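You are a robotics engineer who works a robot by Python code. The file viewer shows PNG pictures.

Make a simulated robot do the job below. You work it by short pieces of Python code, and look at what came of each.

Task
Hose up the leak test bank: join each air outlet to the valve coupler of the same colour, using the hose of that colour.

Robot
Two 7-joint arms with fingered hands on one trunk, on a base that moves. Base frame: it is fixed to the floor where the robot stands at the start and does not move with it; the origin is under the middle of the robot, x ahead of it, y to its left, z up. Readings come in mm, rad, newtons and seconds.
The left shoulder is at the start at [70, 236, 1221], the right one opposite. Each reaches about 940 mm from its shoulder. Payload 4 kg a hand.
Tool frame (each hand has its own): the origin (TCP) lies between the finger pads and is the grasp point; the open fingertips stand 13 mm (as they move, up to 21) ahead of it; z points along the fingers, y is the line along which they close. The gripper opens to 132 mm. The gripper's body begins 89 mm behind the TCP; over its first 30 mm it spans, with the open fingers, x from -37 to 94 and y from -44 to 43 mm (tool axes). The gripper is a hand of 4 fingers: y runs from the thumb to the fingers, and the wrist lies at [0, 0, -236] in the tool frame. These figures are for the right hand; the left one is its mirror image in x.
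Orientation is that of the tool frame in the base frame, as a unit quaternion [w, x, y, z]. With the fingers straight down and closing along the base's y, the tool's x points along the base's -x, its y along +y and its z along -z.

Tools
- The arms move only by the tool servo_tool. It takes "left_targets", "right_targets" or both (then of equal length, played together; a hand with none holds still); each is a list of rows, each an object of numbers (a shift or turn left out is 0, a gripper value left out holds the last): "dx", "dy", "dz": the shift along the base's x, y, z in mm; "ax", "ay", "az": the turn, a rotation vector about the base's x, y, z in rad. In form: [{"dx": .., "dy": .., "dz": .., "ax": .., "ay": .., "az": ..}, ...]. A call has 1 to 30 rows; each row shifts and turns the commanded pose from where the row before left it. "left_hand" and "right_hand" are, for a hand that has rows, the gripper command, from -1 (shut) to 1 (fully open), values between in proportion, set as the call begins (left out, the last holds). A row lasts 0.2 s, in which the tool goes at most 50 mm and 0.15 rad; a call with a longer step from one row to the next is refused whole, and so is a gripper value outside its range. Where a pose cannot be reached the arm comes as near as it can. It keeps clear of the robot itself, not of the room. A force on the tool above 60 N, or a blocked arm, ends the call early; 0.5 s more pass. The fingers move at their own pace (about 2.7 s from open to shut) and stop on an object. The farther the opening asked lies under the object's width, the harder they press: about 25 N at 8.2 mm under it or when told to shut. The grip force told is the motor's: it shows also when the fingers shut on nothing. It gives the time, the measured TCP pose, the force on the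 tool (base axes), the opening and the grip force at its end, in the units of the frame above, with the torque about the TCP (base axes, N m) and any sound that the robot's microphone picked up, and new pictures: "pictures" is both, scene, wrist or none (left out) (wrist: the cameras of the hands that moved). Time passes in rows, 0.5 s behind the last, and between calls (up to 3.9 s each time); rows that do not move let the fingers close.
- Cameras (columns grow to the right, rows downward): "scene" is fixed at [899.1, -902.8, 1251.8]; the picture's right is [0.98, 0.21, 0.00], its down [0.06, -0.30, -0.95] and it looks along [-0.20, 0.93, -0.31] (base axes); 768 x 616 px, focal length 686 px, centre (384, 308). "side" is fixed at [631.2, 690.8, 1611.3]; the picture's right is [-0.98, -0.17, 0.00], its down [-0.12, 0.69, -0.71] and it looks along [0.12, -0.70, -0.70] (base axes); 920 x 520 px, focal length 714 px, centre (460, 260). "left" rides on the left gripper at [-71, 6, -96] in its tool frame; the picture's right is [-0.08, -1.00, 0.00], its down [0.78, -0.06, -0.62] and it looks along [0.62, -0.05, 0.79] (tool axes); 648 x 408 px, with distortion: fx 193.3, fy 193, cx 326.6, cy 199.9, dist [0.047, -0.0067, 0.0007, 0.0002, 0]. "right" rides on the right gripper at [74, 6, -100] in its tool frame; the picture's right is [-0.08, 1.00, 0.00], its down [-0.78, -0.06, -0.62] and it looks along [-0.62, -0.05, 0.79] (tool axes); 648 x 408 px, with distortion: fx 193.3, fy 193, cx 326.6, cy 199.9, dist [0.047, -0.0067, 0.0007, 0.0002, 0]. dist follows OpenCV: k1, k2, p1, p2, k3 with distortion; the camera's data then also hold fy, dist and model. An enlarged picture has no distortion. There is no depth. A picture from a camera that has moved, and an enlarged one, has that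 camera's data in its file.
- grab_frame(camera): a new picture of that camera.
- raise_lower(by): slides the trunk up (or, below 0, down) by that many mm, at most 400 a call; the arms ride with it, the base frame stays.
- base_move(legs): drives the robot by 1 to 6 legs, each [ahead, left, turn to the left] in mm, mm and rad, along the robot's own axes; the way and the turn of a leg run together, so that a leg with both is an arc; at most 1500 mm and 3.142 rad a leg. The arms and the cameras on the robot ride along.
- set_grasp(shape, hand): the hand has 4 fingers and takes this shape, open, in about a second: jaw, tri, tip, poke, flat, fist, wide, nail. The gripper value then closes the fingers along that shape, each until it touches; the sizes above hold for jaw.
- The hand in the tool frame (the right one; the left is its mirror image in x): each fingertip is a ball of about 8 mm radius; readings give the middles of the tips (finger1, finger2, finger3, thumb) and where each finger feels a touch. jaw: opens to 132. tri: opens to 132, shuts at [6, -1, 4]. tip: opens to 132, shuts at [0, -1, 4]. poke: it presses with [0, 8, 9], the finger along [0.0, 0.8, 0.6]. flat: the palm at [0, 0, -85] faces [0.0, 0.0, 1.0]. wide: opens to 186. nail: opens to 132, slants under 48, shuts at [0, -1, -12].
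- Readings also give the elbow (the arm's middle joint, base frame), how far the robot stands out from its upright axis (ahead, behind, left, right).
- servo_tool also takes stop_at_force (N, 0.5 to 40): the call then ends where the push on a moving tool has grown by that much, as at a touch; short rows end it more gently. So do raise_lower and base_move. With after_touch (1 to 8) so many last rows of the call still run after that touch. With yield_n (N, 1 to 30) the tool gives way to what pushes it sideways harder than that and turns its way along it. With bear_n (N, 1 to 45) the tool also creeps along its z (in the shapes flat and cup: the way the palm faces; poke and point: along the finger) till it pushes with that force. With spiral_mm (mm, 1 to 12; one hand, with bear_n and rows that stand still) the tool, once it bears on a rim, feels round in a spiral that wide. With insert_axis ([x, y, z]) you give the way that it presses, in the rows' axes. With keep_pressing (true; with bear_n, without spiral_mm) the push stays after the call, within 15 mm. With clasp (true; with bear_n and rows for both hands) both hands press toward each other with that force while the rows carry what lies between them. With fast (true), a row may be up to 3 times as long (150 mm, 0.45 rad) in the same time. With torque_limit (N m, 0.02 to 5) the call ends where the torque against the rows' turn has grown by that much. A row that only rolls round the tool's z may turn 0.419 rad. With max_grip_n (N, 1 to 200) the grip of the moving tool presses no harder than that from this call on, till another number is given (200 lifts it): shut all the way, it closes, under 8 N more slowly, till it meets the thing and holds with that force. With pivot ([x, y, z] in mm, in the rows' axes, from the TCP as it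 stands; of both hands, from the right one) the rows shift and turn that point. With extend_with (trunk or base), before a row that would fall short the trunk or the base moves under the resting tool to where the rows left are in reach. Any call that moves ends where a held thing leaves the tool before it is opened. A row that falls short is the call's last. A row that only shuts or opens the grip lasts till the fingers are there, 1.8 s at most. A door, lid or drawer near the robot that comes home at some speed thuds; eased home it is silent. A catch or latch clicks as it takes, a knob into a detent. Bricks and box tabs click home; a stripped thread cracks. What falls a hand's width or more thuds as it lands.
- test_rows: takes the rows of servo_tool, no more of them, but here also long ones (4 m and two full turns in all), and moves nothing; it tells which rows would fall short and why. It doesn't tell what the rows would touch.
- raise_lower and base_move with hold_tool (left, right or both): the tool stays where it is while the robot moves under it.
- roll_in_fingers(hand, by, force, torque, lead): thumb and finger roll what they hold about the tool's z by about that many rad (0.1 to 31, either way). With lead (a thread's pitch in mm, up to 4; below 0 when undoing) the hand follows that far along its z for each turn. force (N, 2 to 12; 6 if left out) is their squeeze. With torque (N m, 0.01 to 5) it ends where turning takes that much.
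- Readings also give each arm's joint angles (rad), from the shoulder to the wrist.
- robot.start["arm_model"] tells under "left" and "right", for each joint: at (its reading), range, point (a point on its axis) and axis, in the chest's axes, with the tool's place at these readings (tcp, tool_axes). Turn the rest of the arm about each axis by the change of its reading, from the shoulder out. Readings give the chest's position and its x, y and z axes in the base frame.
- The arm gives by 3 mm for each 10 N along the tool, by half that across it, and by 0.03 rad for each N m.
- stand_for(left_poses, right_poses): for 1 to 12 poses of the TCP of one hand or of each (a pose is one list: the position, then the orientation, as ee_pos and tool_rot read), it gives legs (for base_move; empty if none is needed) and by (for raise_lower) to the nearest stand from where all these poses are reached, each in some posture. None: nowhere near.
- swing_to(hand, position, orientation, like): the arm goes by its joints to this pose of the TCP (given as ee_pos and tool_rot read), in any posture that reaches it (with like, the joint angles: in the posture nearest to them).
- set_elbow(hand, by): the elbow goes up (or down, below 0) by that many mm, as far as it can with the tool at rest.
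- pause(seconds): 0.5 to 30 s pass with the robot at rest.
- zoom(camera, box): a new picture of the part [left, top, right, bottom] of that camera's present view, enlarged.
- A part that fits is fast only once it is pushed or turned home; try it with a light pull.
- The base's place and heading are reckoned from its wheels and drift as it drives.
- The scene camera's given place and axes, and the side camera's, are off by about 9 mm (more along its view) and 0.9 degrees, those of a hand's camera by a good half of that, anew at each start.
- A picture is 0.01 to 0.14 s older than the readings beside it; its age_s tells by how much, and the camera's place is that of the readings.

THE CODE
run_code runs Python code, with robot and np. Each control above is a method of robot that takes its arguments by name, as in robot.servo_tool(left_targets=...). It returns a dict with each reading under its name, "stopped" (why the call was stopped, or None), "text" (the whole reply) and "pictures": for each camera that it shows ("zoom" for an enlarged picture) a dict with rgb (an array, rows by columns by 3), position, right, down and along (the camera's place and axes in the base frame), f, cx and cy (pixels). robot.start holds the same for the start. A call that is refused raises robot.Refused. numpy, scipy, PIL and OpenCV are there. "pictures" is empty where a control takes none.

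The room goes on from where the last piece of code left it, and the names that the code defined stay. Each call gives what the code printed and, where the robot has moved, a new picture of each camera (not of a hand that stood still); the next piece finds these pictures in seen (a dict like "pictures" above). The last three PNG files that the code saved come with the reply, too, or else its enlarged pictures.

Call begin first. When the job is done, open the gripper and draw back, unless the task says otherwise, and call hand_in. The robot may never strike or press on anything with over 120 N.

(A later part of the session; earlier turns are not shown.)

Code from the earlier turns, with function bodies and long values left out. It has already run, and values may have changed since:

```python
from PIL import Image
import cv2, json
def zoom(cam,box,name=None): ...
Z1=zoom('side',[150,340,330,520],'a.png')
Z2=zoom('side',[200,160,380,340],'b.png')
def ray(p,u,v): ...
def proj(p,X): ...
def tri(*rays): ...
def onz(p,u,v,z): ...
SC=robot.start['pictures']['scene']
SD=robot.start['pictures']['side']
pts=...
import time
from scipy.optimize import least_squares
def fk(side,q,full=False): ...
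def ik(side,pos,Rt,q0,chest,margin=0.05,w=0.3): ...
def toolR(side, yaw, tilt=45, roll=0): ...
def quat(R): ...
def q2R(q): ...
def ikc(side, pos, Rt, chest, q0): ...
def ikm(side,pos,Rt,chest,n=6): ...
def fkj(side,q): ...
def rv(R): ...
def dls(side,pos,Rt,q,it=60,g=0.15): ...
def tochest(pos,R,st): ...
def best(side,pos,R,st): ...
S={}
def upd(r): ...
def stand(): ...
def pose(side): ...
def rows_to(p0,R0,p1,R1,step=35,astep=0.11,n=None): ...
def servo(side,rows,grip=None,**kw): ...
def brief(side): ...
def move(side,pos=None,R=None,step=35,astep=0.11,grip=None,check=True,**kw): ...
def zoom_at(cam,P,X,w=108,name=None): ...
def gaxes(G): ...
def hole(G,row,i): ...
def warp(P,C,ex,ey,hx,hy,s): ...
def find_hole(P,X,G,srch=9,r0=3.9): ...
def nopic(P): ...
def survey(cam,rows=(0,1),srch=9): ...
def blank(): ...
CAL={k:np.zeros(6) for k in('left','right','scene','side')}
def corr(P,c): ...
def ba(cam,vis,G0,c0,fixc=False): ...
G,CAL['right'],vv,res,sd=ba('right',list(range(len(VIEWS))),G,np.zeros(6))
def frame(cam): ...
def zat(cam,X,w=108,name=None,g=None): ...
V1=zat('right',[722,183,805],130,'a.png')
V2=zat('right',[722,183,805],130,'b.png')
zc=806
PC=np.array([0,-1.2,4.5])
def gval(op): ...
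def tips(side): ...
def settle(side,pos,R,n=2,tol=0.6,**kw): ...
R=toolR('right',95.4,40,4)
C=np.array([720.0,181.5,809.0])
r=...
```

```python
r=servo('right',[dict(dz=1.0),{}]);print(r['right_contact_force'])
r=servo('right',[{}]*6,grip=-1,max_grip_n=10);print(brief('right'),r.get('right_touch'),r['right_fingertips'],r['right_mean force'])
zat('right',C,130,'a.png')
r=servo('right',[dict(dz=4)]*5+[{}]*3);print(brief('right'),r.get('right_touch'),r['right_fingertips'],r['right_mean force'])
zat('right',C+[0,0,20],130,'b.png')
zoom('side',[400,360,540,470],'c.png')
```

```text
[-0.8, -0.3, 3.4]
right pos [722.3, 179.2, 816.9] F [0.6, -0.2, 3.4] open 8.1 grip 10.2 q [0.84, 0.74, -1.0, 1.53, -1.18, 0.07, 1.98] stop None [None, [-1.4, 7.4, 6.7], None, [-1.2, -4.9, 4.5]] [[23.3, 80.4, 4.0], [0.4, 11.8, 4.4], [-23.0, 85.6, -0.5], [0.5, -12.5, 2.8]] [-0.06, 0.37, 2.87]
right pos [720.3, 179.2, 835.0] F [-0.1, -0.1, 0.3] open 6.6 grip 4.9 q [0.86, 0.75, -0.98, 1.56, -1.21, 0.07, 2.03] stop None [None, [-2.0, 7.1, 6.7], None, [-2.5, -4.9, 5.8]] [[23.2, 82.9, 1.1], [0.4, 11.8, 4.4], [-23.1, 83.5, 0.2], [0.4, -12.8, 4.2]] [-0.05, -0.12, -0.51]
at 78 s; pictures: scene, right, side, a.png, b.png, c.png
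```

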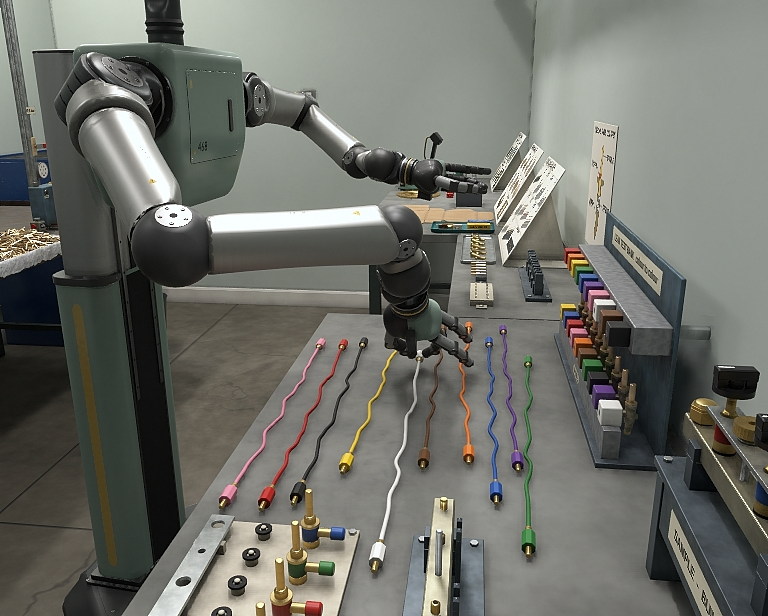

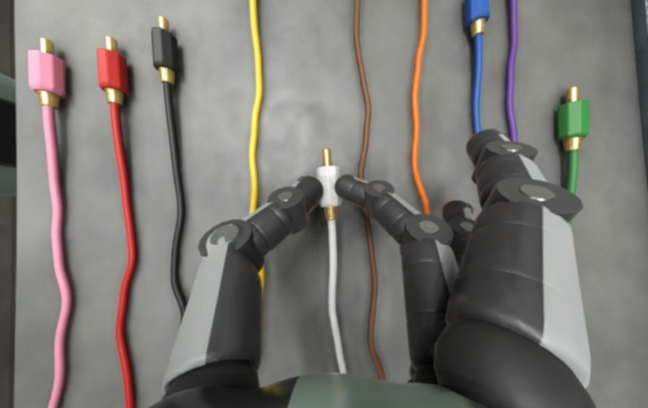

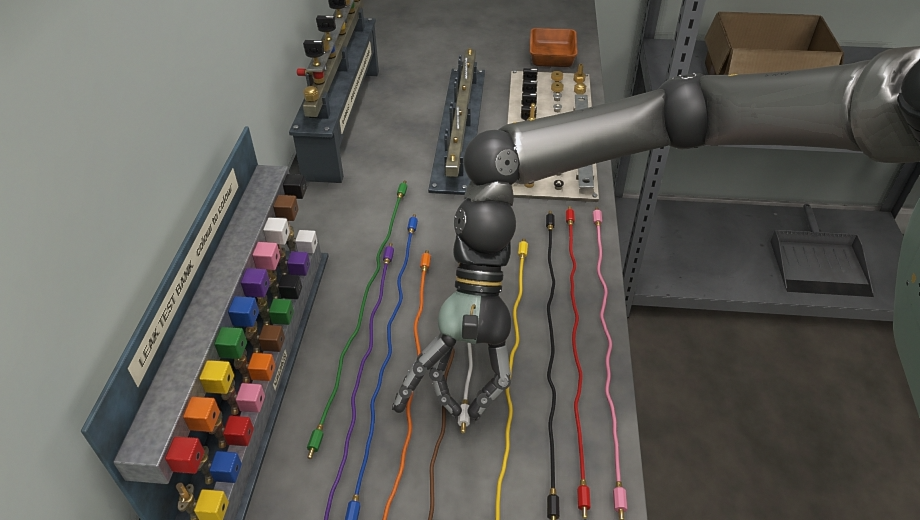

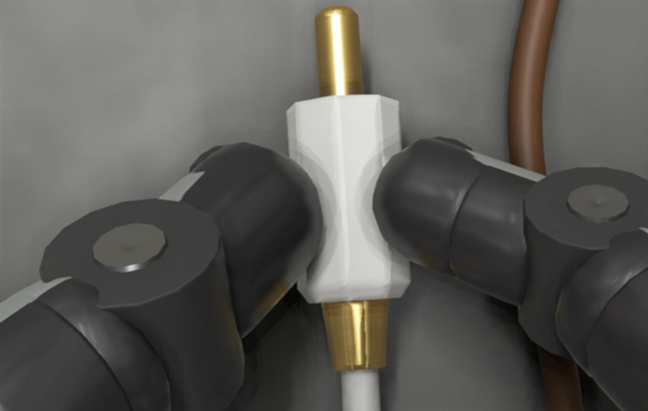

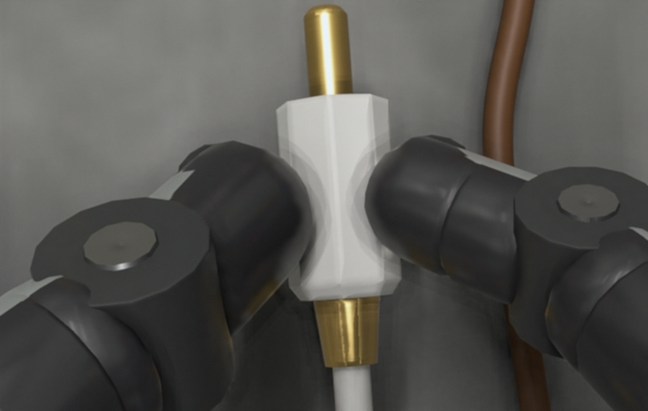

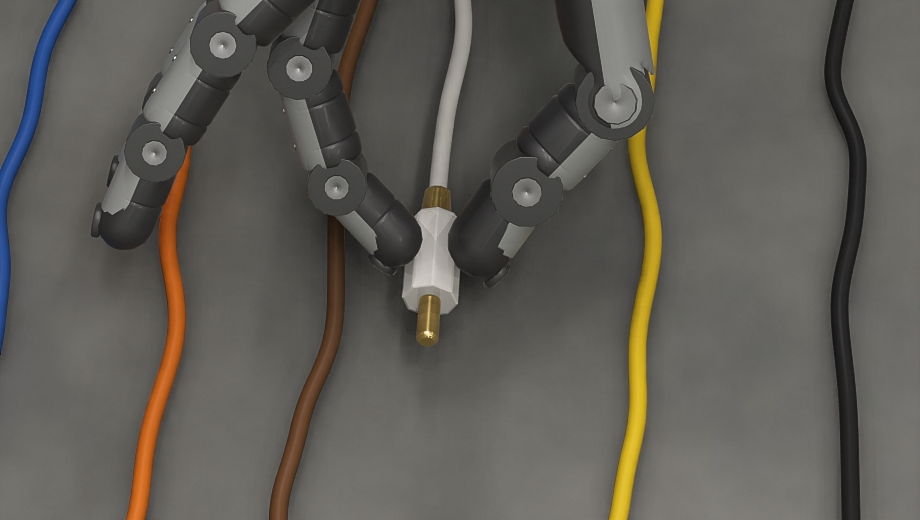

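```python
r=servo('right',[dict(dz=-3)]*4+[dict(dz=-1)]*5,stop_at_force=2.5);print(brief('right'))
r=servo('right',[{}]*4,grip=gval(22),max_grip_n=200);print(brief('right'),r['right_fingertips'])
move('right',pose('right')[0]+[0,0,70],None,step=15)
upd(robot.set_grasp(shape='nail',hand='right'))
move('right',[740,230,900],toolR('right',90,40,0))
ims=[]
for op in (48,30,14,0):
    r=servo('right',[{}]*10,grip=gval(op));print(op,r['right_opening'],r['right_fingertips'])
    z=zat('side',pose('right')[0],153);ims.append(z['rgb'][60:460,160:760])
Image.fromarray(np.vstack([np.hstack(ims[:2]),np.hstack(ims[2:])])).save('a.png')
```

```text
right pos [721.1, 179.1, 818.5] F [0.2, 0.5, 1.0] open 6.6 grip 7.4 q [0.84, 0.74, -0.99, 1.53, -1.19, 0.07, 1.99] stop None
right pos [720.5, 180.1, 817.6] F [-0.2, -0.3, -0.4] open 23.5 grip 0.1 q [0.84, 0.74, -1.0, 1.53, -1.19, 0.07, 1.99] stop None [[23.4, 102.5, -12.2], [-0.3, 19.4, 5.2], [-23.7, 103.6, -12.7], [0.2, -21.2, 3.7]]
48 48.7 [[22.6, 101.0, -9.6], [0.4, 32.0, -10.0], [-23.7, 103.6, -12.7], [0.0, -34.2, -12.1]]
30 30.4 [[23.1, 99.7, -11.1], [0.0, 23.1, -10.6], [-23.7, 103.6, -12.7], [0.2, -25.0, -12.4]]
14 13.9 [[23.0, 103.3, -12.2], [0.3, 13.0, -11.4], [-23.7, 103.6, -12.7], [-0.1, -17.0, -13.3]]
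0 0.0 [[22.0, 79.6, 3.4], [0.4, 4.7, -12.4], [-22.9, 78.5, 3.2], [0.0, -7.3, -13.1]]
at 98 s; pictures: scene, right, side, a.png
```

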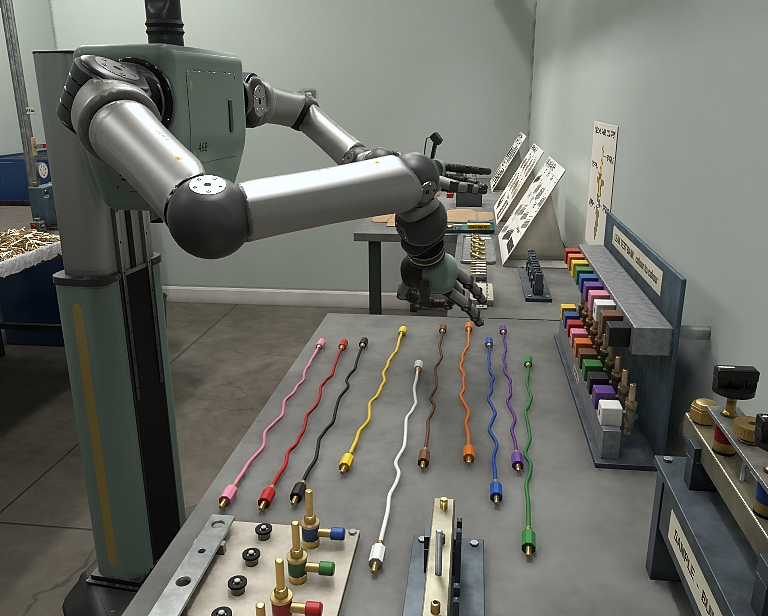

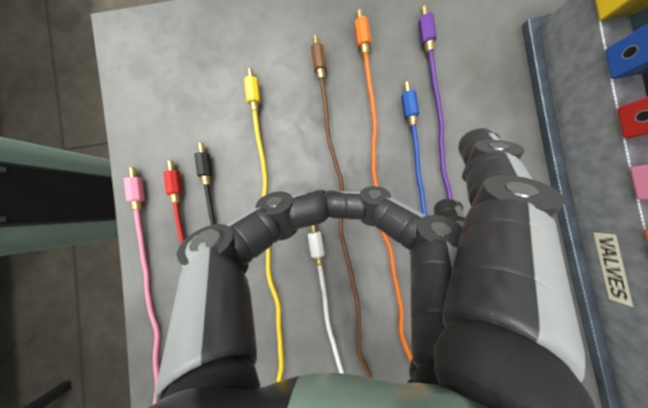

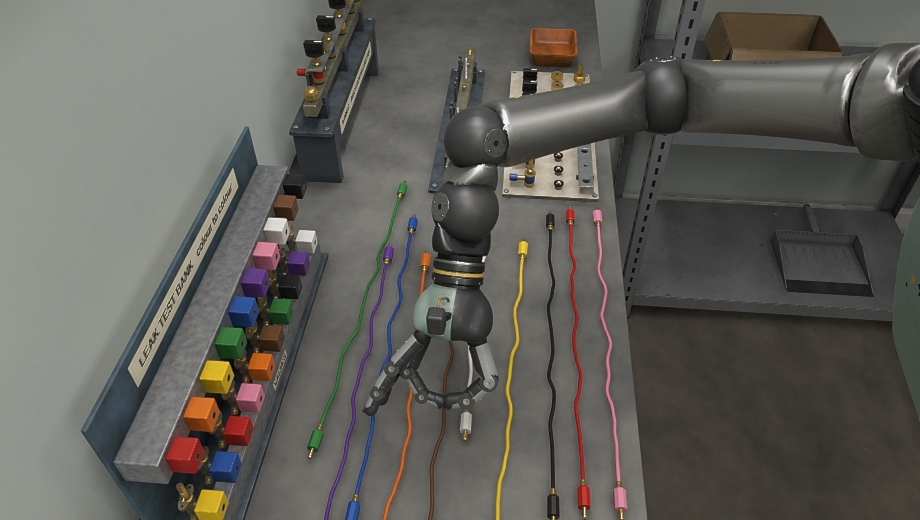

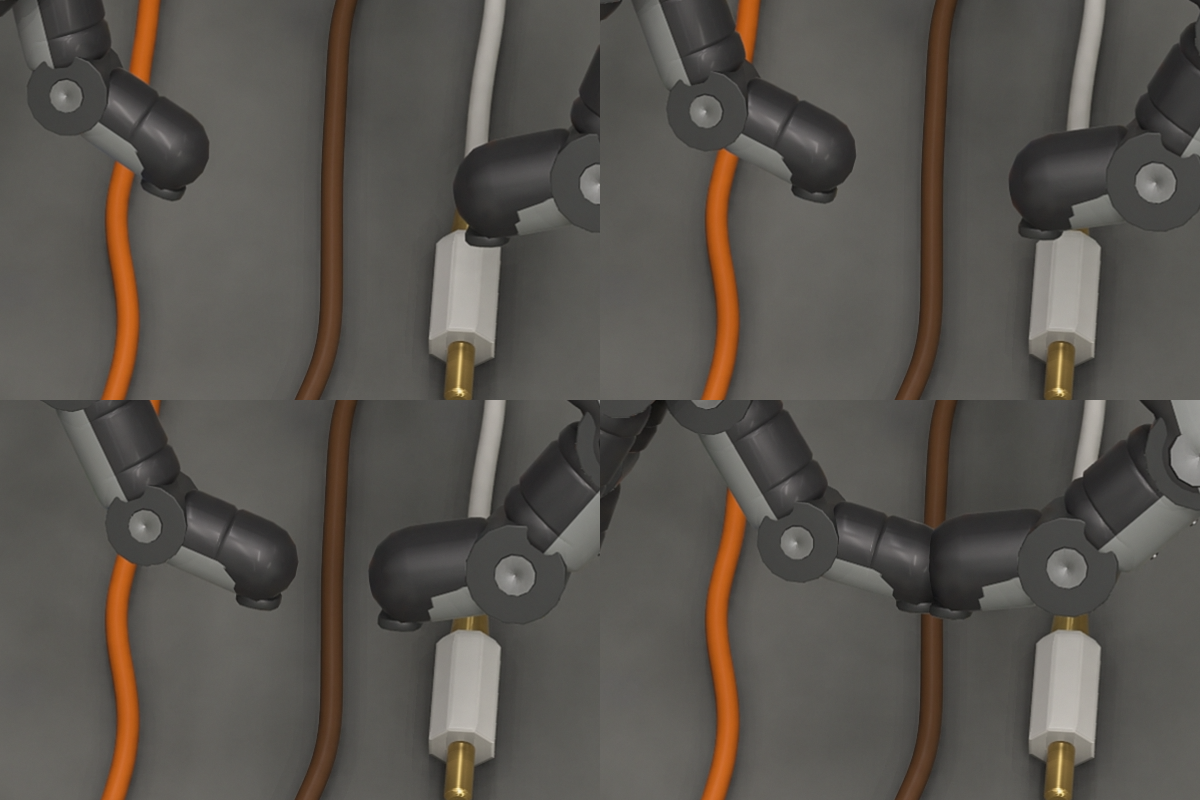

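```python
upd(robot.set_grasp(shape='tip',hand='right'))
for op in (14,10,7,4,1):
    r=servo('right',[{}]*(10 if op==14 else 4),grip=gval(op));print(op,r['right_opening'],r['right_fingertips'])
r=servo('right',[{}]*4,grip=gval(20));print(r['right_opening'],r['right_fingertips'])
R=toolR('right',95.4,40,2);C=np.array([720.0,181.5,812.0])
move('right',C+[0,0,20]-R@PC,R,step=25);settle('right',C+[0,0,20]-R@PC,R)
V1=zat('right',[720,183,807],130,'a.png')
```

```text
14 15.2 [[23.0, 103.3, -12.6], [-0.3, 15.4, 4.2], [-23.1, 101.9, -13.1], [0.5, -17.0, 3.4]]
10 9.1 [[23.4, 103.0, -11.5], [0.7, 12.1, 4.9], [-22.2, 102.4, -12.5], [0.2, -13.7, 3.6]]
7 6.4 [[22.4, 100.2, -11.5], [-0.4, 11.2, 5.0], [-23.4, 101.4, -8.8], [-0.2, -12.5, 2.6]]
4 4.3 [[22.1, 103.6, -12.8], [0.2, 10.1, 4.4], [-23.7, 99.1, -8.9], [-0.7, -11.9, 3.8]]
1 0.0 [[23.8, 85.1, 0.9], [-0.3, 4.6, 5.0], [-23.3, 87.5, -1.3], [-0.2, -6.8, 1.6]]
19.8 [[22.9, 98.2, -8.7], [0.3, 17.6, 5.0], [-23.7, 101.6, -10.1], [-0.3, -19.7, 2.4]]
at 112 s; pictures: scene, right, side, a.png
```

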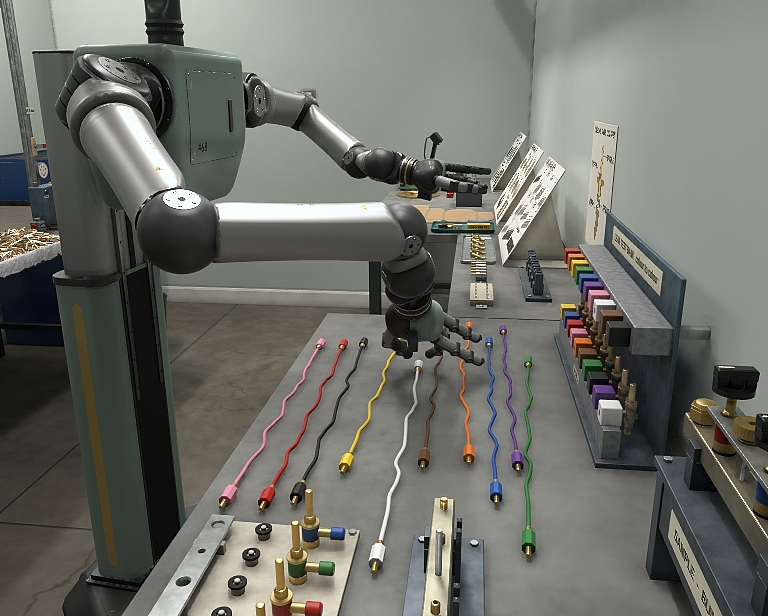

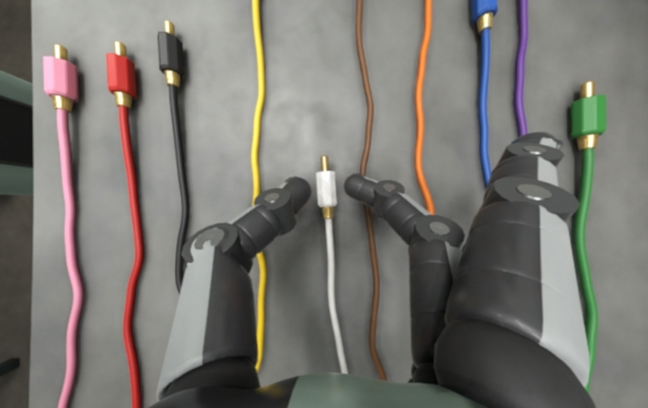

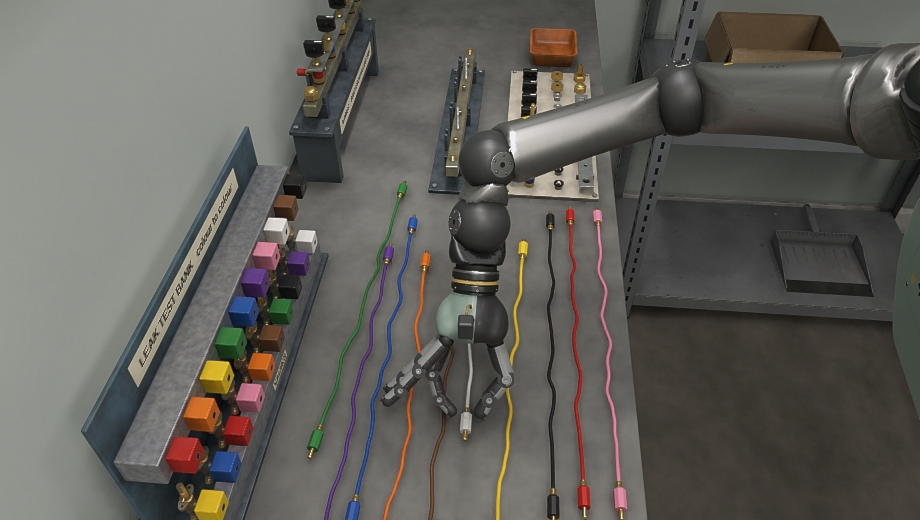

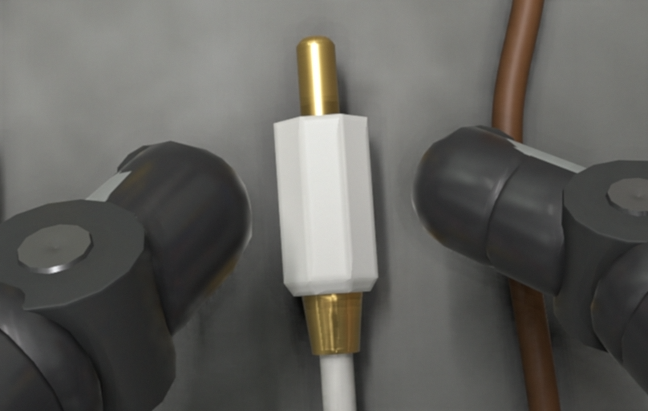

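```python
from scipy.optimize import minimize
PLG=dict(pin=13.0,rp=3.0,rb=7.2,lb=24.5,f0=26.5,f1=35.0,rf0=4.6,rf1=3.8,rt=1.6)
def dirv(yaw,pit): return np.array([np.cos(yaw)*np.cos(pit),np.sin(yaw)*np.cos(pit),np.sin(pit)])
def outline(P,F,a,held=False):
    # F: centre of the body's front face, a: axis. returns 3D points, outward 3D normals, weights
    v=np.array(P['position'])-F;va=v@a;w=v-va*a;dist=np.linalg.norm(w);w=w/dist;s=np.cross(a,w)
    L=PLG;pts=[];nr=[];wt=[]
    def side(a0,a1,r0,r1,n,ww=1):
        t=np.linspace(0,1,n)[:,None];r=r0+(r1-r0)*t;k=r0/dist
        for sg in(1,-1):
            nn=sg*s*np.sqrt(1-k*k)+w*k
            pts.append(F+a*(a0+(a1-a0)*t)+r*nn);nr.append(np.tile(nn,(n,1)));wt.append(np.full(n,ww))
    hid=max(0,-va/dist*L['rb']);hidr=max(0,va/dist*L['rb'])
    side(min(hid+1,8),L['pin']-L['rt'],L['rp'],L['rp'],8,1.5)
    if held: side(-1,-5,L['rb'],L['rb'],3)
    else: side(-1,-L['lb']+1,L['rb'],L['rb'],10)
    side(-L['f0']-1-min(hidr,5),-L['f1']+.5,L['rf0']-.1-min(hidr,5)*.09,L['rf1'],5)
    vh=v/np.linalg.norm(v);ap=a-(a@vh)*vh;ap/=np.linalg.norm(ap);sg=1 if va<0 else -1
    # tip: torus-like end
    for th in np.radians([-50,-25,0,25,50]):
        nn=ap*np.cos(th)+s*np.sin(th);rad=nn-(nn@a)*a;rn=np.linalg.norm(rad)
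        rad=rad/rn if rn>.15 else rad/.15
        pts.append((F+a*(L['pin']-L['rt'])+rad*(L['rp']-L['rt'])+nn*L['rt'])[None]);nr.append(nn[None]);wt.append([1.5])
    for th in np.radians([-65,-45,-15,0,15,45,65] if va<0 else [-70,-50,50,70]):
        pts.append((F+L['rb']*(sg*w*np.cos(th)+s*np.sin(th)))[None]);nr.append(ap[None]);wt.append([.8])
    return np.vstack(pts),np.vstack(nr),np.concatenate(wt)
def prep(P,sig):
    k='_b%s'%sig
    if k not in P: P[k]=cv2.GaussianBlur(cv2.cvtColor(P['rgb'],cv2.COLOR_RGB2LAB).astype(np.float32)*np.float32([.6,1,1]),(0,0),sig)
    return P[k]
def escore(P,F,a,sig=1.5,held=False,cap=30):
    X,N,W=outline(P,F,a,held);u=proj(P,X);d=proj(P,X+N*.5)-u;d/=np.linalg.norm(d,axis=1)[:,None]+1e-9
    im=prep(P,sig);q=np.stack([u+d*sig,u-d*sig]).astype(np.float32)-.5
    c=cv2.remap(im,q[...,0].copy(),q[...,1].copy(),cv2.INTER_LINEAR,borderMode=cv2.BORDER_REPLICATE)
    g=np.linalg.norm(c[0]-c[1],axis=1)
    return float((W*np.tanh(g/cap)).sum()/W.sum())
def draw(P,F,a,held=False,crop=None):
    im=P['rgb'].copy();X,N,W=outline(P,F,a,False)
    for u in proj(P,X): cv2.circle(im,(int(u[0]*8-4),int(u[1]*8-4)),12,(0,255,255),-1,cv2.LINE_AA,3)
    if crop:
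        c=proj(P,F-a*10);im=cv2.getRectSubPix(im,crop,(float(c[0]),float(c[1])))
    return im
def pxmm(P,X): return P['f']/((X-P['position'])@P['along'])
def fit_table(P,C0,yaw0,z=807.,rng_=6,ryaw=15):
    # C0: guess of body centre; returns body centre, yaw(deg), score
    k=pxmm(P,np.array([C0[0],C0[1],z]));s1=round(k*.9,1);s2=round(max(1.2,k*.25),1)
    def f(x,s): a=dirv(np.radians(x[2]),0);return -escore(P,np.array([x[0],x[1],z])+13*a,a,s)
    c=[(f((C0[0]+dx,C0[1]+dy,yaw0+dw),s1),C0[0]+dx,C0[1]+dy,yaw0+dw) for dx in np.arange(-rng_,rng_+.1,2) for dy in np.arange(-rng_,rng_+.1,2) for dw in np.arange(-ryaw,ryaw+.1,7.5)]
    c.sort();out=[]
    for cc in c[:5]:
        x=np.array(cc[1:])
        for s,h in((s1,1.),(s2,.4)):
            o=minimize(f,x,args=(s,),method='Nelder-Mead',options=dict(initial_simplex=np.vstack([x,x+np.diag([h,h,3*h])]),xatol=.03,fatol=1e-4));x=o.x
        out.append((o.fun,x))
    sc,x=min(out,key=lambda o:o[0]);return np.array([x[0],x[1],z]),x[2],-sc
t0=time.time();Cw,yw,sc=fit_table(V1,[720,183],95);print(Cw,yw,sc,time.time()-t0)
a=dirv(np.radians(yw),0);Image.fromarray(cv2.resize(draw(V1,Cw+13*a,a,crop=(220,380)),None,fx=2,fy=2)).save('a.png')
```

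```text
[719.8  182.59 807.  ] 96.29815328169995 0.6024566075574446 1.2280335426330566
at 112 s; pictures: a.png
```

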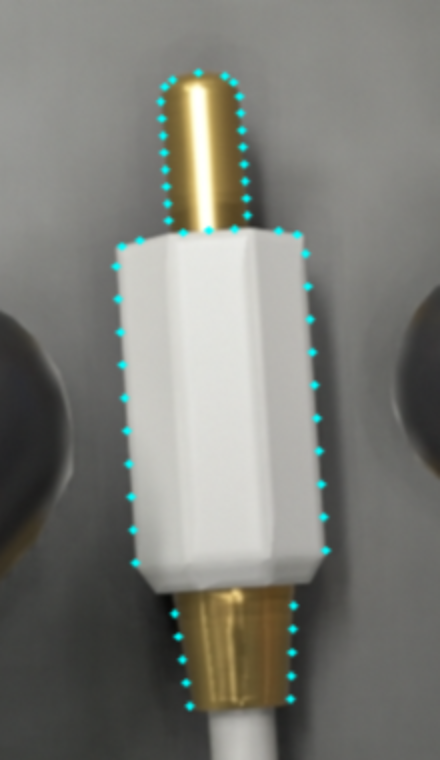

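```python
g=frame('right');KP={}
for nm,uv in dict(pinkL=(61,75),redL=(121,73),blackL=(170,52),greenL=(588,115)).items():
    X=onz(g,*uv,807);V=zat('right',X,150,g=g);Cc,yw_,sc=fit_table(V,X,95,rng_=4,ryaw=7.5);KP[nm]=Cc;print(nm,X,Cc,yw_,sc)
KP['whiteL']=Cw
man=[(Z1,1,0,(339,335)),(Z1,1,1,(385,217)),(Z1,1,2,(428,110)),(Z1,0,0,(413,482)),(Z1,0,1,(451,370)),(Z1,0,2,(488,265)),(Z1,0,3,(521,169)),(Z1,0,4,(551,80)),(Z2,1,9,(501,78)),(Z2,1,8,(477,141)),(Z2,1,7,(449,207)),(Z2,1,6,(421,279)),(Z2,1,5,(390,357)),(Z2,1,4,(358,440)),(Z2,0,9,(533,237)),(Z2,0,8,(510,301)),(Z2,0,7,(488,370)),(Z2,0,6,(462,441))]
def calfix(items,c0=None):
    def f(c):
        r=[]
        for P,X,uv,sg in items:
            Q=corr(P,c);r+=list((proj(Q,X)-uv)/pxmm(Q,X)/sg)
        return np.r_[r,c/np.array([7,7,12,.012,.012,.012])]
    s=least_squares(f,np.zeros(6) if c0 is None else c0,x_scale=[1,1,1,.001,.001,.001],loss='soft_l1')
    return s.x,s.fun[:-6].reshape(-1,2)*np.array([i[3] for i in items])[:,None]
pl=[(nopic(SD),KP[k],np.array(pts[k][1])+.5,1.2) for k in KP]
CAL['side'],res=calfix([(nopic(Z),hole(G,r_,i),np.array(uv)+.5,.5) for Z,r_,i,uv in man]+pl);print(CAL['side']*[1,1,1,57,57,57],res.T)
items=[];gs=frame('side')
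for row in(0,1):
    for i in range(10):
        zr=zoom_at('side',gs,hole(G,row,i),153);d=find_hole(corr(zr,CAL['side']),hole(G,row,i),G,3)
        if d and d['score']>2 and d['res']<.3: items.append((nopic(zr),hole(G,row,i),d['uv'],.15))
CAL['side'],res=calfix(items+pl,CAL['side']);print(len(items),CAL['side']*[1,1,1,57,57,57],res.T)
ZA=zoom('scene',[540,340,668,443],'a.png');ZB=zoom('scene',[530,235,658,338],'b.png')
```

```text
pinkL [520.27 258.96 807.  ] [521.02 254.36 807.  ] 94.94224928688385 0.4434456695787243
redL [562.84 263.2  807.  ] [563.83 259.42 807.  ] 95.66731186546417 0.5240035197862748
blackL [597.68 281.29 807.  ] [598.94 277.2  807.  ] 95.58871504174465 0.45599778473999036
greenL [902.85 243.36 807.  ] [902.68 240.64 807.  ] 91.56733036353495 0.4718666909992606
[-0.4   4.53  2.    0.52 -0.37  0.08] [[-0.06  0.1  -0.12 -0.23  0.22 -0.17 -0.06  0.31 -0.22 -0.5   0.27  0.11  0.31 -0.1  -0.27  0.34 -0.32  0.23 -0.27 -0.72 -0.33  1.36  1.28]
 [-0.02  0.04 -0.17  0.31 -0.16  0.17  0.09  0.05  0.06 -0.22  0.2   0.14 -0.12  0.15  0.45 -0.01 -0.84 -0.35  1.17 -0.01 -0.07 -1.45 -0.14]]
20 [-1.03  4.47  2.24  0.51 -0.33  0.07] [[-0.   -0.01  0.02 -0.03  0.03  0.06 -0.03 -0.   -0.   -0.03  0.02 -0.01  0.01 -0.   -0.01 -0.04 -0.03 -0.04  0.07  0.03 -0.38 -0.82 -0.43  1.15  1.12]
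 [ 0.02 -0.01 -0.    0.01 -0.01  0.02  0.03  0.01 -0.01  0.   -0.02  0.01 -0.01 -0.02  0.01  0.04 -0.   -0.02 -0.02 -0.01  1.04 -0.14 -0.2  -1.61 -0.29]]
at 112 s; pictures: a.png, b.png
```

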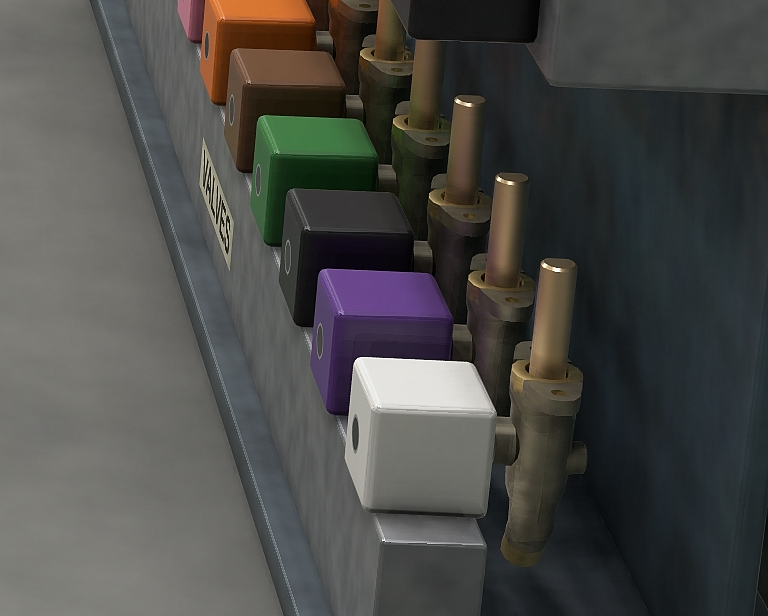

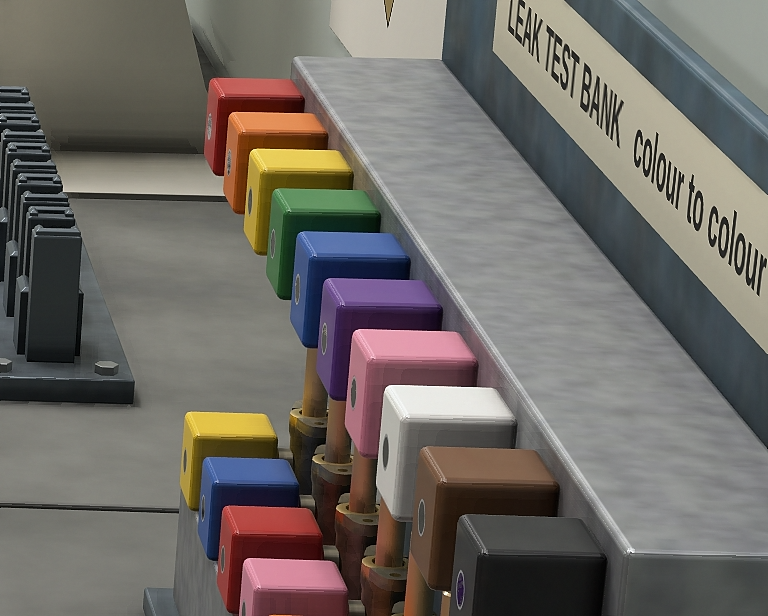

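```python
man=[(ZA,0,9,(356,434)),(ZA,0,8,(321,342)),(ZA,0,7,(288,258)),(ZA,0,6,(258,180)),(ZA,0,5,(231,110)),(ZA,0,4,(206,46))]+[(ZB,1,i,uv) for i,uv in enumerate([(209,129),(228,165),(250,204),(273,245),(297,290),(324,339),(353,393),(386,452),(421,518),(460,590)])]+[(ZB,0,0,(183,463)),(ZB,0,1,(202,510)),(ZB,0,2,(222,561))]
pl2=[(nopic(SC),KP[k],np.array(pts[k][0])+.5,1.5) for k in KP]
CAL['scene'],res=calfix([(nopic(Z),hole(G,r_,i),np.array(uv)+.5,.25) for Z,r_,i,uv in man]+pl2);print(CAL['scene']*[1,1,1,57,57,57],res.T)
SCc=corr(SC,CAL['scene']);SDc=corr(SD,CAL['side'])
for k,(a,b) in pts.items(): print(k,*tri(ray(SCc,*a),ray(SDc,*b)))
R=toolR('right',yw,40,2);a=dirv(np.radians(yw),0);C=Cw-1.0*a;C[2]=812
settle('right',C+[0,0,5]-R@PC,R,n=3);print(tips('right'))
r=servo('right',[dict(dz=-1)]*10,stop_at_force=4);print(brief('right'),r.get('right_touch'),tips('right'))
r=servo('right',[dict(dz=-.6),{},{}]);print(brief('right'),r.get('right_touch'),tips('right'))
r=servo('right',[{}]*6,grip=gval(6));print(brief('right'),r.get('right_touch'),r['right_fingertips'],r['right_mean force'])
zat('right',C,130,'a.png')
r=servo('right',[dict(dz=4)]*5+[{}]*3);print(brief('right'),r.get('right_touch'),r['right_fingertips'],r['right_mean force'])
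r=upd(robot.pause(seconds=5));print(brief('right'),r.get('right_touch'),r['right_fingertips'],r['right_mean force'])
zat('right',C+[0,0,20],130,'b.png')
zat('side',C+[0,0,20],153,'c.png')
```

```text
[ 2.12 -0.08 -4.47  0.76 -0.56  0.11] [[-0.04 -0.22 -0.1   0.   -0.01  0.03 -0.11  0.09 -0.15 -0.17  0.05  0.04  0.15 -0.02  0.1   0.17  0.29  0.06 -0.05  0.06 -0.62  0.21 -2.75 -2.24]
 [-0.14 -0.25 -0.22  0.17  0.21  0.17 -0.11 -0.13 -0.2   0.04  0.13  0.2   0.16  0.16 -0.08 -0.1  -0.04  0.01 -0.07 -0.62  0.66  0.88  1.02  3.09]]
pinkR [ 570.53 -258.15  808.32] [0.0, 0.0]
pinkL [520.92 252.89 807.76] [0.5, 0.5]
redR [ 615.78 -252.06  809.1 ] [0.2, 0.2]
redL [563.62 259.69 808.56] [0.2, 0.2]
blackR [ 647.98 -234.7   807.92] [0.5, 0.5]
blackL [598.47 277.49 808.7 ] [0.8, 0.8]
yellowR [ 685.1  -156.92  808.73] [0.4, 0.4]
whiteR [ 766.92 -329.92  808.95] [0.6, 0.6]
whiteL [721.01 184.7  810.52] [0.2, 0.2]
brownR [ 780.34 -125.01  809.47] [0.3, 0.3]
orangeR [ 835.89 -105.66  809.66] [0.1, 0.1]
blueR [ 876.47 -184.71  807.24] [0.7, 0.7]
blueL [830.54 325.37 808.82] [0.1, 0.1]
purpleR [ 897.98 -105.51  808.22] [0.6, 0.6]
greenR [ 915.81 -274.42  808.93] [0.3, 0.3]
greenL [904.05 242.71 808.26] [0.4, 0.4]
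top_black [1011.18  -60.98  971.31] [2.1, 2.1]
top_red [972.71 373.74 971.59] [1.2, 1.2]
low_white [1010.55  -56.91  862.77] [1.0, 1.0]
low_yellow [972.58 372.89 864.43] [0.0, 0.0]
[[820.31 198.29 846.78]
 [739.13 182.28 817.11]
 [825.39 163.48 817.76]
 [702.27 176.02 817.33]]
right pos [721.3, 176.5, 815.3] F [0.3, -0.4, 1.4] open 20.4 grip 0.0 q [0.93, 0.74, -1.13, 1.49, -1.15, 0.16, 2.02] stop stopped in row 9 (right hand): the force on the tool changed by as much as was asked; the commanded pose now lies on the row's line, as far along as the tool got [None, None, None, [-6.1, -22.9, 14.1]] [[819.84 197.73 841.62]
 [738.53 181.85 812.25]
 [824.76 162.91 812.59]
 [701.65 175.65 812.6 ]]
right pos [721.3, 176.8, 815.0] F [0.6, 0.2, 0.6] open 20.8 grip 0.0 q [0.93, 0.74, -1.13, 1.49, -1.15, 0.16, 2.02] stop None [None, None, None, [-6.5, -21.8, 14.7]] [[819.84 198.03 841.32]
 [738.53 182.15 811.95]
 [824.76 163.21 812.29]
 [701.65 175.95 812.3 ]]
right pos [723.3, 176.5, 817.3] F [0.4, -0.8, 4.0] open 8.2 grip 8.6 q [0.93, 0.75, -1.13, 1.5, -1.14, 0.15, 2.02] stop None [None, [-2.2, 5.0, 7.0], [-26.9, 85.5, 5.2], [-0.5, -8.1, 4.9]] [[23.1, 78.6, 3.0], [-0.4, 9.7, 5.0], [-23.4, 86.6, 0.3], [0.4, -13.6, 2.9]] [-0.15, 0.1, 3.08]
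right pos [722.2, 176.8, 833.2] F [-0.2, -0.3, 0.1] open 7.2 grip 2.8 q [0.95, 0.76, -1.12, 1.53, -1.18, 0.16, 2.06] stop None [None, [-2.1, 4.2, 7.5], None, [-2.4, -6.9, 6.0]] [[23.2, 91.3, -2.7], [-0.9, 8.7, 4.8], [-23.2, 90.7, -2.6], [-0.5, -15.0, 3.0]] [0.17, -0.04, -0.15]
right pos [722.2, 176.9, 833.2] F [-0.2, -0.8, 0.3] open 7.2 grip 2.8 q [0.95, 0.76, -1.12, 1.53, -1.18, 0.16, 2.06] stop None [None, [-2.2, 3.8, 7.2], None, [-2.2, -7.0, 6.8]] [[23.2, 91.3, -2.7], [-0.9, 8.7, 4.8], [-23.2, 90.7, -2.6], [-0.5, -15.0, 3.0]] [-0.02, -0.18, -0.19]
at 127 s; pictures: scene, right, side, a.png, b.png, c.png
```

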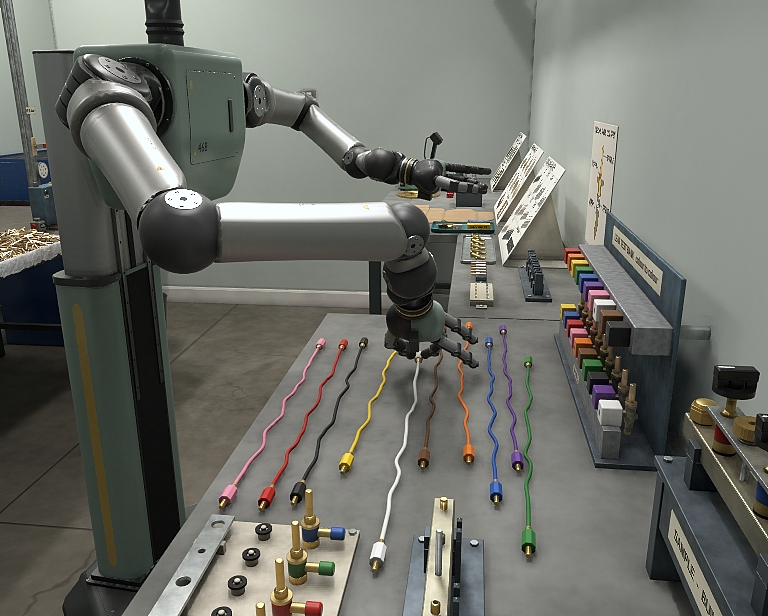

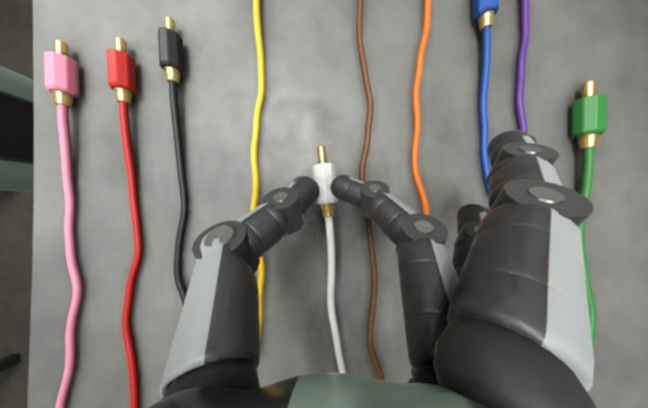

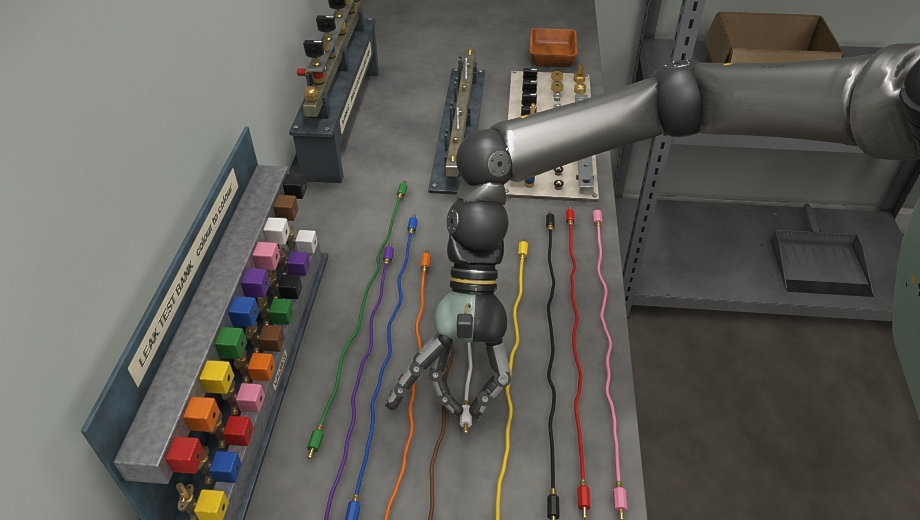

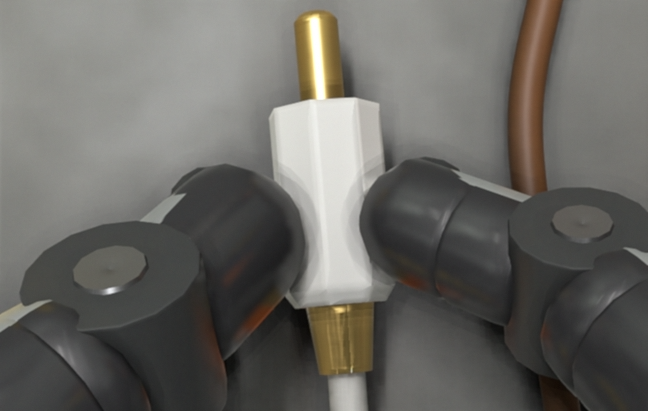

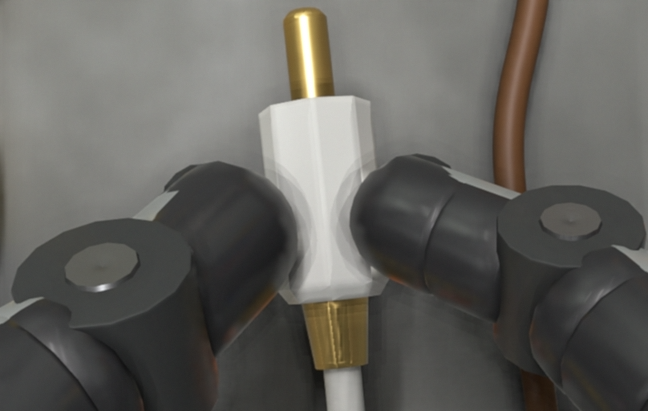

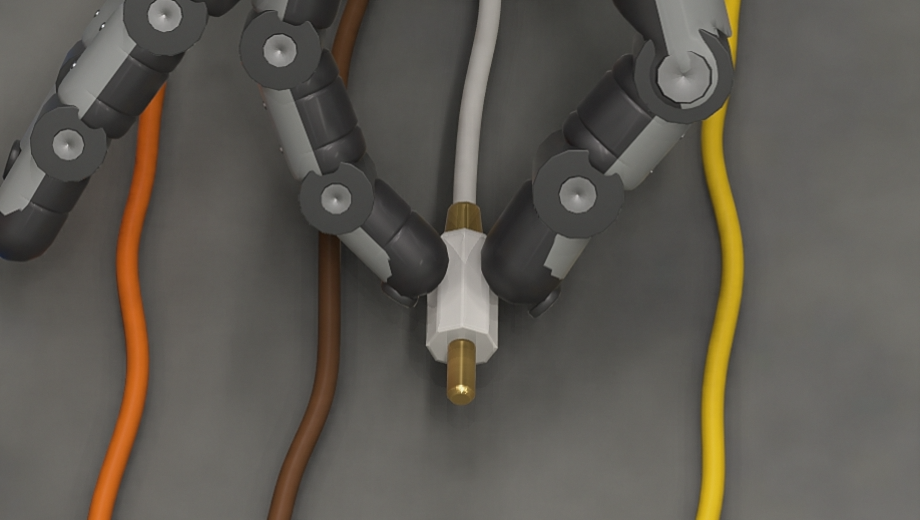

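```python
r=servo('right',[dict(dz=-3)]*3+[dict(dz=-1)]*5,stop_at_force=2.5);print(brief('right'))
r=servo('right',[{}]*4,grip=gval(21));print(brief('right'))
R=toolR('right',yw,36,2);C=Cw.copy();C[2]=812
move('right',C+[0,0,14]-R@PC,R,step=8,astep=.03);settle('right',C+[0,0,14]-R@PC,R);print(brief('right'),C+[0,0,14]-R@PC)
V1=zat('right',[720,183,807],130);Cw,yw,sc=fit_table(V1,[720,183],95,rng_=4,ryaw=7.5);print(Cw,yw,sc)
R=toolR('right',yw,36,2);a=dirv(np.radians(yw),0);C=Cw-1.0*a;C[2]=812
move('right',C+[0,0,4]-R@PC,R,step=5);print(brief('right'),C+[0,0,4]-R@PC)
r=servo('right',[dict(dz=-1)]*10,stop_at_force=4);print(brief('right'),r.get('right_touch'),tips('right'))
for k in range(5):
    r=servo('right',[dict(dz=-1.0),{},{}]);print(r['right_ee_pos'],r['right_mean force'],r.get('right_touch'))
    if r['right_mean force'][2]>7: break
print(tips('right'))
r=servo('right',[{}]*6,grip=gval(6));print(brief('right'),r.get('right_touch'),r['right_fingertips'],r['right_mean force'])
zat('side',C,153,'a.png')
r=servo('right',[dict(dz=2)]*4+[dict(dz=4)]*4+[{}]*3);print(brief('right'),r.get('right_touch'),r['right_fingertips'],r['right_mean force'])
zat('right',C+[0,0,20],130,'b.png')
zat('side',C+[0,0,20],153,'c.png')
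```

```text
right pos [721.6, 177.9, 820.7] F [0.2, 0.0, -0.6] open 7.4 grip 3.4 q [0.94, 0.75, -1.12, 1.5, -1.16, 0.15, 2.03] stop None
right pos [721.7, 177.8, 821.0] F [-0.1, 0.1, 0.2] open 21.0 grip 0.0 q [0.94, 0.75, -1.12, 1.5, -1.16, 0.15, 2.03] stop None
right pos [719.9, 179.7, 830.4] F [0.1, -0.1, -0.3] open 21.2 grip 0.1 q [0.97, 0.74, -1.13, 1.56, -1.2, 0.07, 2.1] stop None [721.16 180.08 829.68]
[717.54 183.01 807.  ] 98.25391252309498 0.6097851461785029
right pos [720.2, 178.7, 818.2] F [0.7, -0.4, 0.1] open 21.2 grip 0.0 q [0.97, 0.72, -1.15, 1.51, -1.2, 0.1, 2.04] stop None [719.13 179.55 819.68]
right pos [719.4, 179.3, 816.2] F [-0.1, 0.6, 0.2] open 21.3 grip 0.0 q [0.96, 0.72, -1.15, 1.5, -1.2, 0.1, 2.04] stop stopped in row 6 (right hand): the force on the tool changed by as much as was asked; the commanded pose now lies on the row's line, as far along as the tool got None [[818.77 205.82 842.84]
 [736.78 184.33 812.9 ]
 [825.08 169.77 815.46]
 [699.49 178.   812.48]]
[719.4, 179.3, 816.1] [0.3, -0.21, 1.58] [None, None, None, [-4.6, -22.5, 13.6]]
[719.3, 179.1, 816.3] [-0.78, -1.6, 5.64] [None, None, None, [-5.3, -21.9, 15.1]]
[719.2, 179.4, 815.9] [-0.92, -1.14, 7.96] [None, None, None, [-6.3, -22.5, 14.1]]
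[[818.64 205.72 842.45]
 [736.57 184.43 812.59]
 [824.87 169.79 814.9 ]
 [698.9  178.49 813.  ]]
right pos [720.4, 181.7, 814.2] F [0.0, 0.1, 6.4] open 11.6 grip 17.0 q [0.96, 0.72, -1.15, 1.5, -1.19, 0.09, 2.03] stop None [None, [-0.4, 4.9, 5.6], [-27.0, 87.7, 3.3], [-1.8, -10.5, 6.0]] [[23.1, 84.2, 1.1], [-0.7, 10.1, 4.7], [-23.0, 88.6, -1.2], [-0.2, -14.4, 3.5]] [-1.65, -0.3, 7.09]
Traceback (most recent call last):
  File "code29", line 16, in <module>
    r=servo('right',[dict(dz=2)]*4+[dict(dz=4)]*4+[{}]*3);print(brief('right'),r.get('right_touch'),r['right_fingertips'],r['right_mean force'])
                                                                                                                          ~^^^^^^^^^^^^^^^^^^^^
KeyError: 'right_mean force'
at 141 s; pictures: scene, right, side, a.png
```

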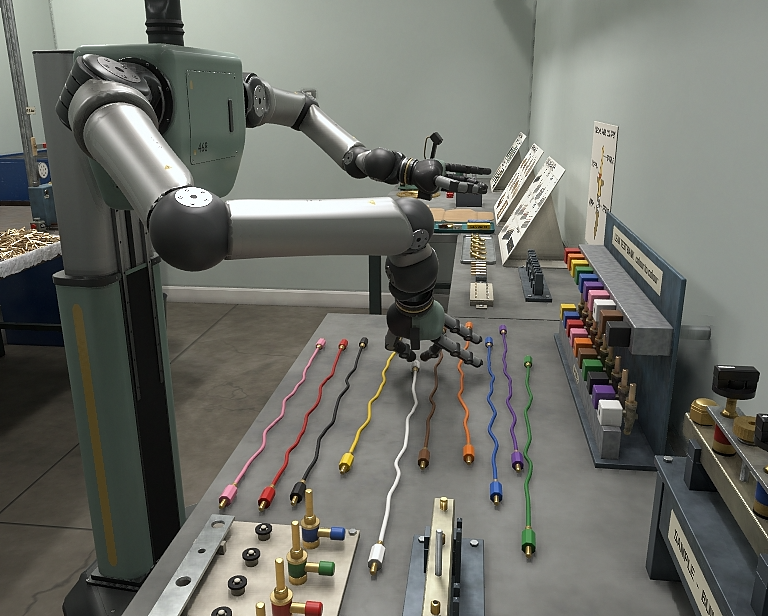

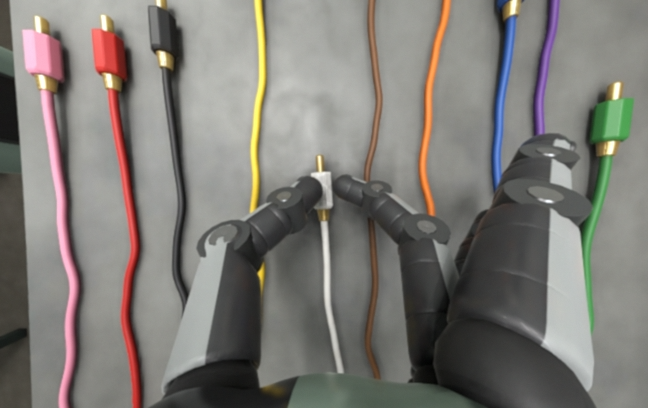

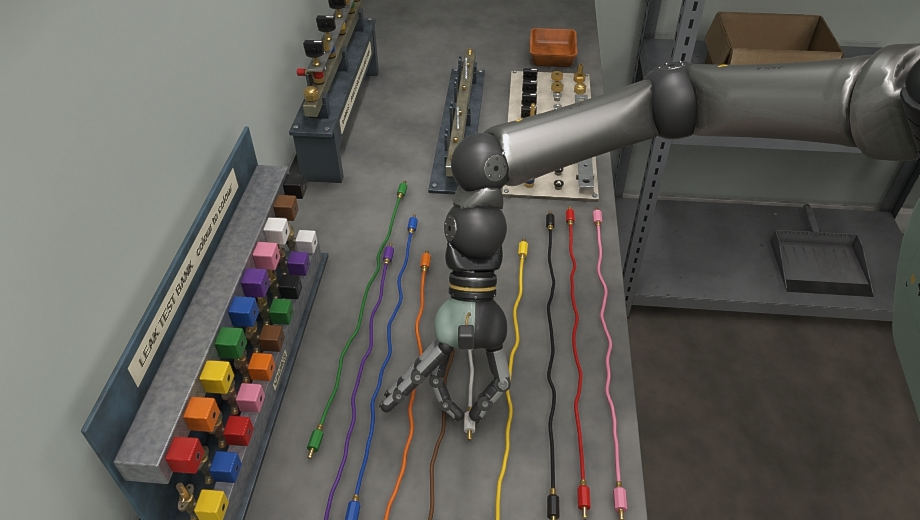

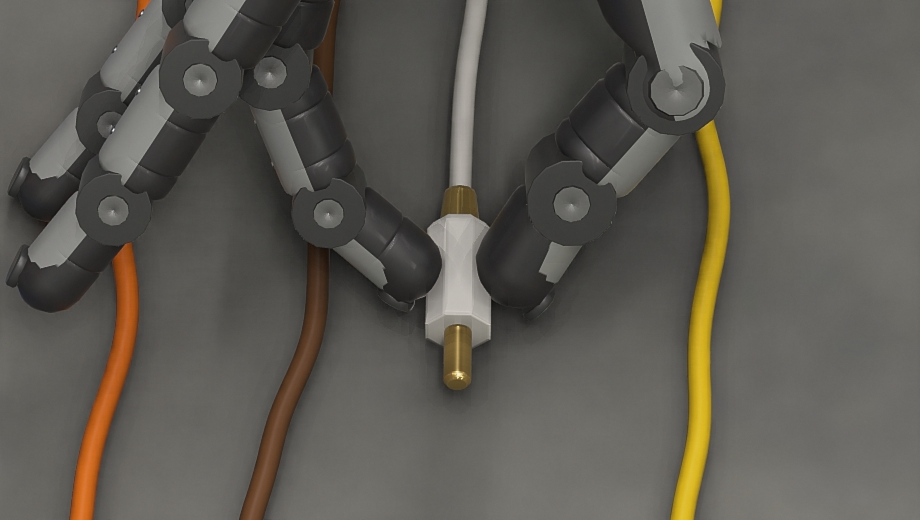

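```python
print(S['stopped'],brief('right'))
move('right',pose('right')[0]+[0,0,40],None,step=15)
upd(robot.set_grasp(shape='nail',hand='right'))
r=servo('right',[{}]*12,grip=gval(21));print(brief('right'),r['right_fingertips'])
PN=np.array([0,-1.3,-12.])
V1=zat('right',[718,183,807],130);Cw,yw,sc=fit_table(V1,[718,183],97,rng_=6,ryaw=7.5);print(Cw,yw,sc)
R=toolR('right',yw,22,4);a=dirv(np.radians(yw),0);C=Cw-2.0*a;C[2]=811
move('right',C+[0,0,25]-R@PN,R,step=12,astep=.06);settle('right',C+[0,0,25]-R@PN,R);print(brief('right'),C+[0,0,25]-R@PN,tips('right'))
zat('right',[718,183,807],130,'a.png')
zat('side',C,153,'b.png')
```

```text
stopped in row 8 (right hand): the held thing left the tool; the commanded pose is now the measured one right pos [718.8, 180.3, 829.0] F [0.5, 0.3, 0.1] open 6.0 grip 0.1 q [0.97, 0.73, -1.13, 1.53, -1.22, 0.1, 2.06] stop stopped in row 8 (right hand): the held thing left the tool; the commanded pose is now the measured one
right pos [718.7, 179.3, 870.0] F [0.2, 0.0, 0.0] open 20.6 grip 0.0 q [1.06, 0.76, -1.17, 1.6, -1.23, 0.14, 2.14] stop None [[23.0, 101.0, -11.2], [-0.1, 16.7, -10.8], [-23.3, 102.8, -13.0], [-0.6, -20.4, -11.6]]
[715.34 180.02 807.  ] 98.5975757077457 0.5944056482055682
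right pos [716.0, 183.0, 826.1] F [0.0, 0.6, 0.0] open 20.6 grip 0.1 q [1.09, 0.67, -1.26, 1.63, -1.28, -0.12, 2.23] stop None [717.02 182.8  824.99] [[811.88 214.89 851.51]
 [732.47 181.32 837.13]
 [821.19 172.19 836.  ]
 [695.94 175.   835.31]]
at 150 s; pictures: scene, right, side, a.png, b.png
```

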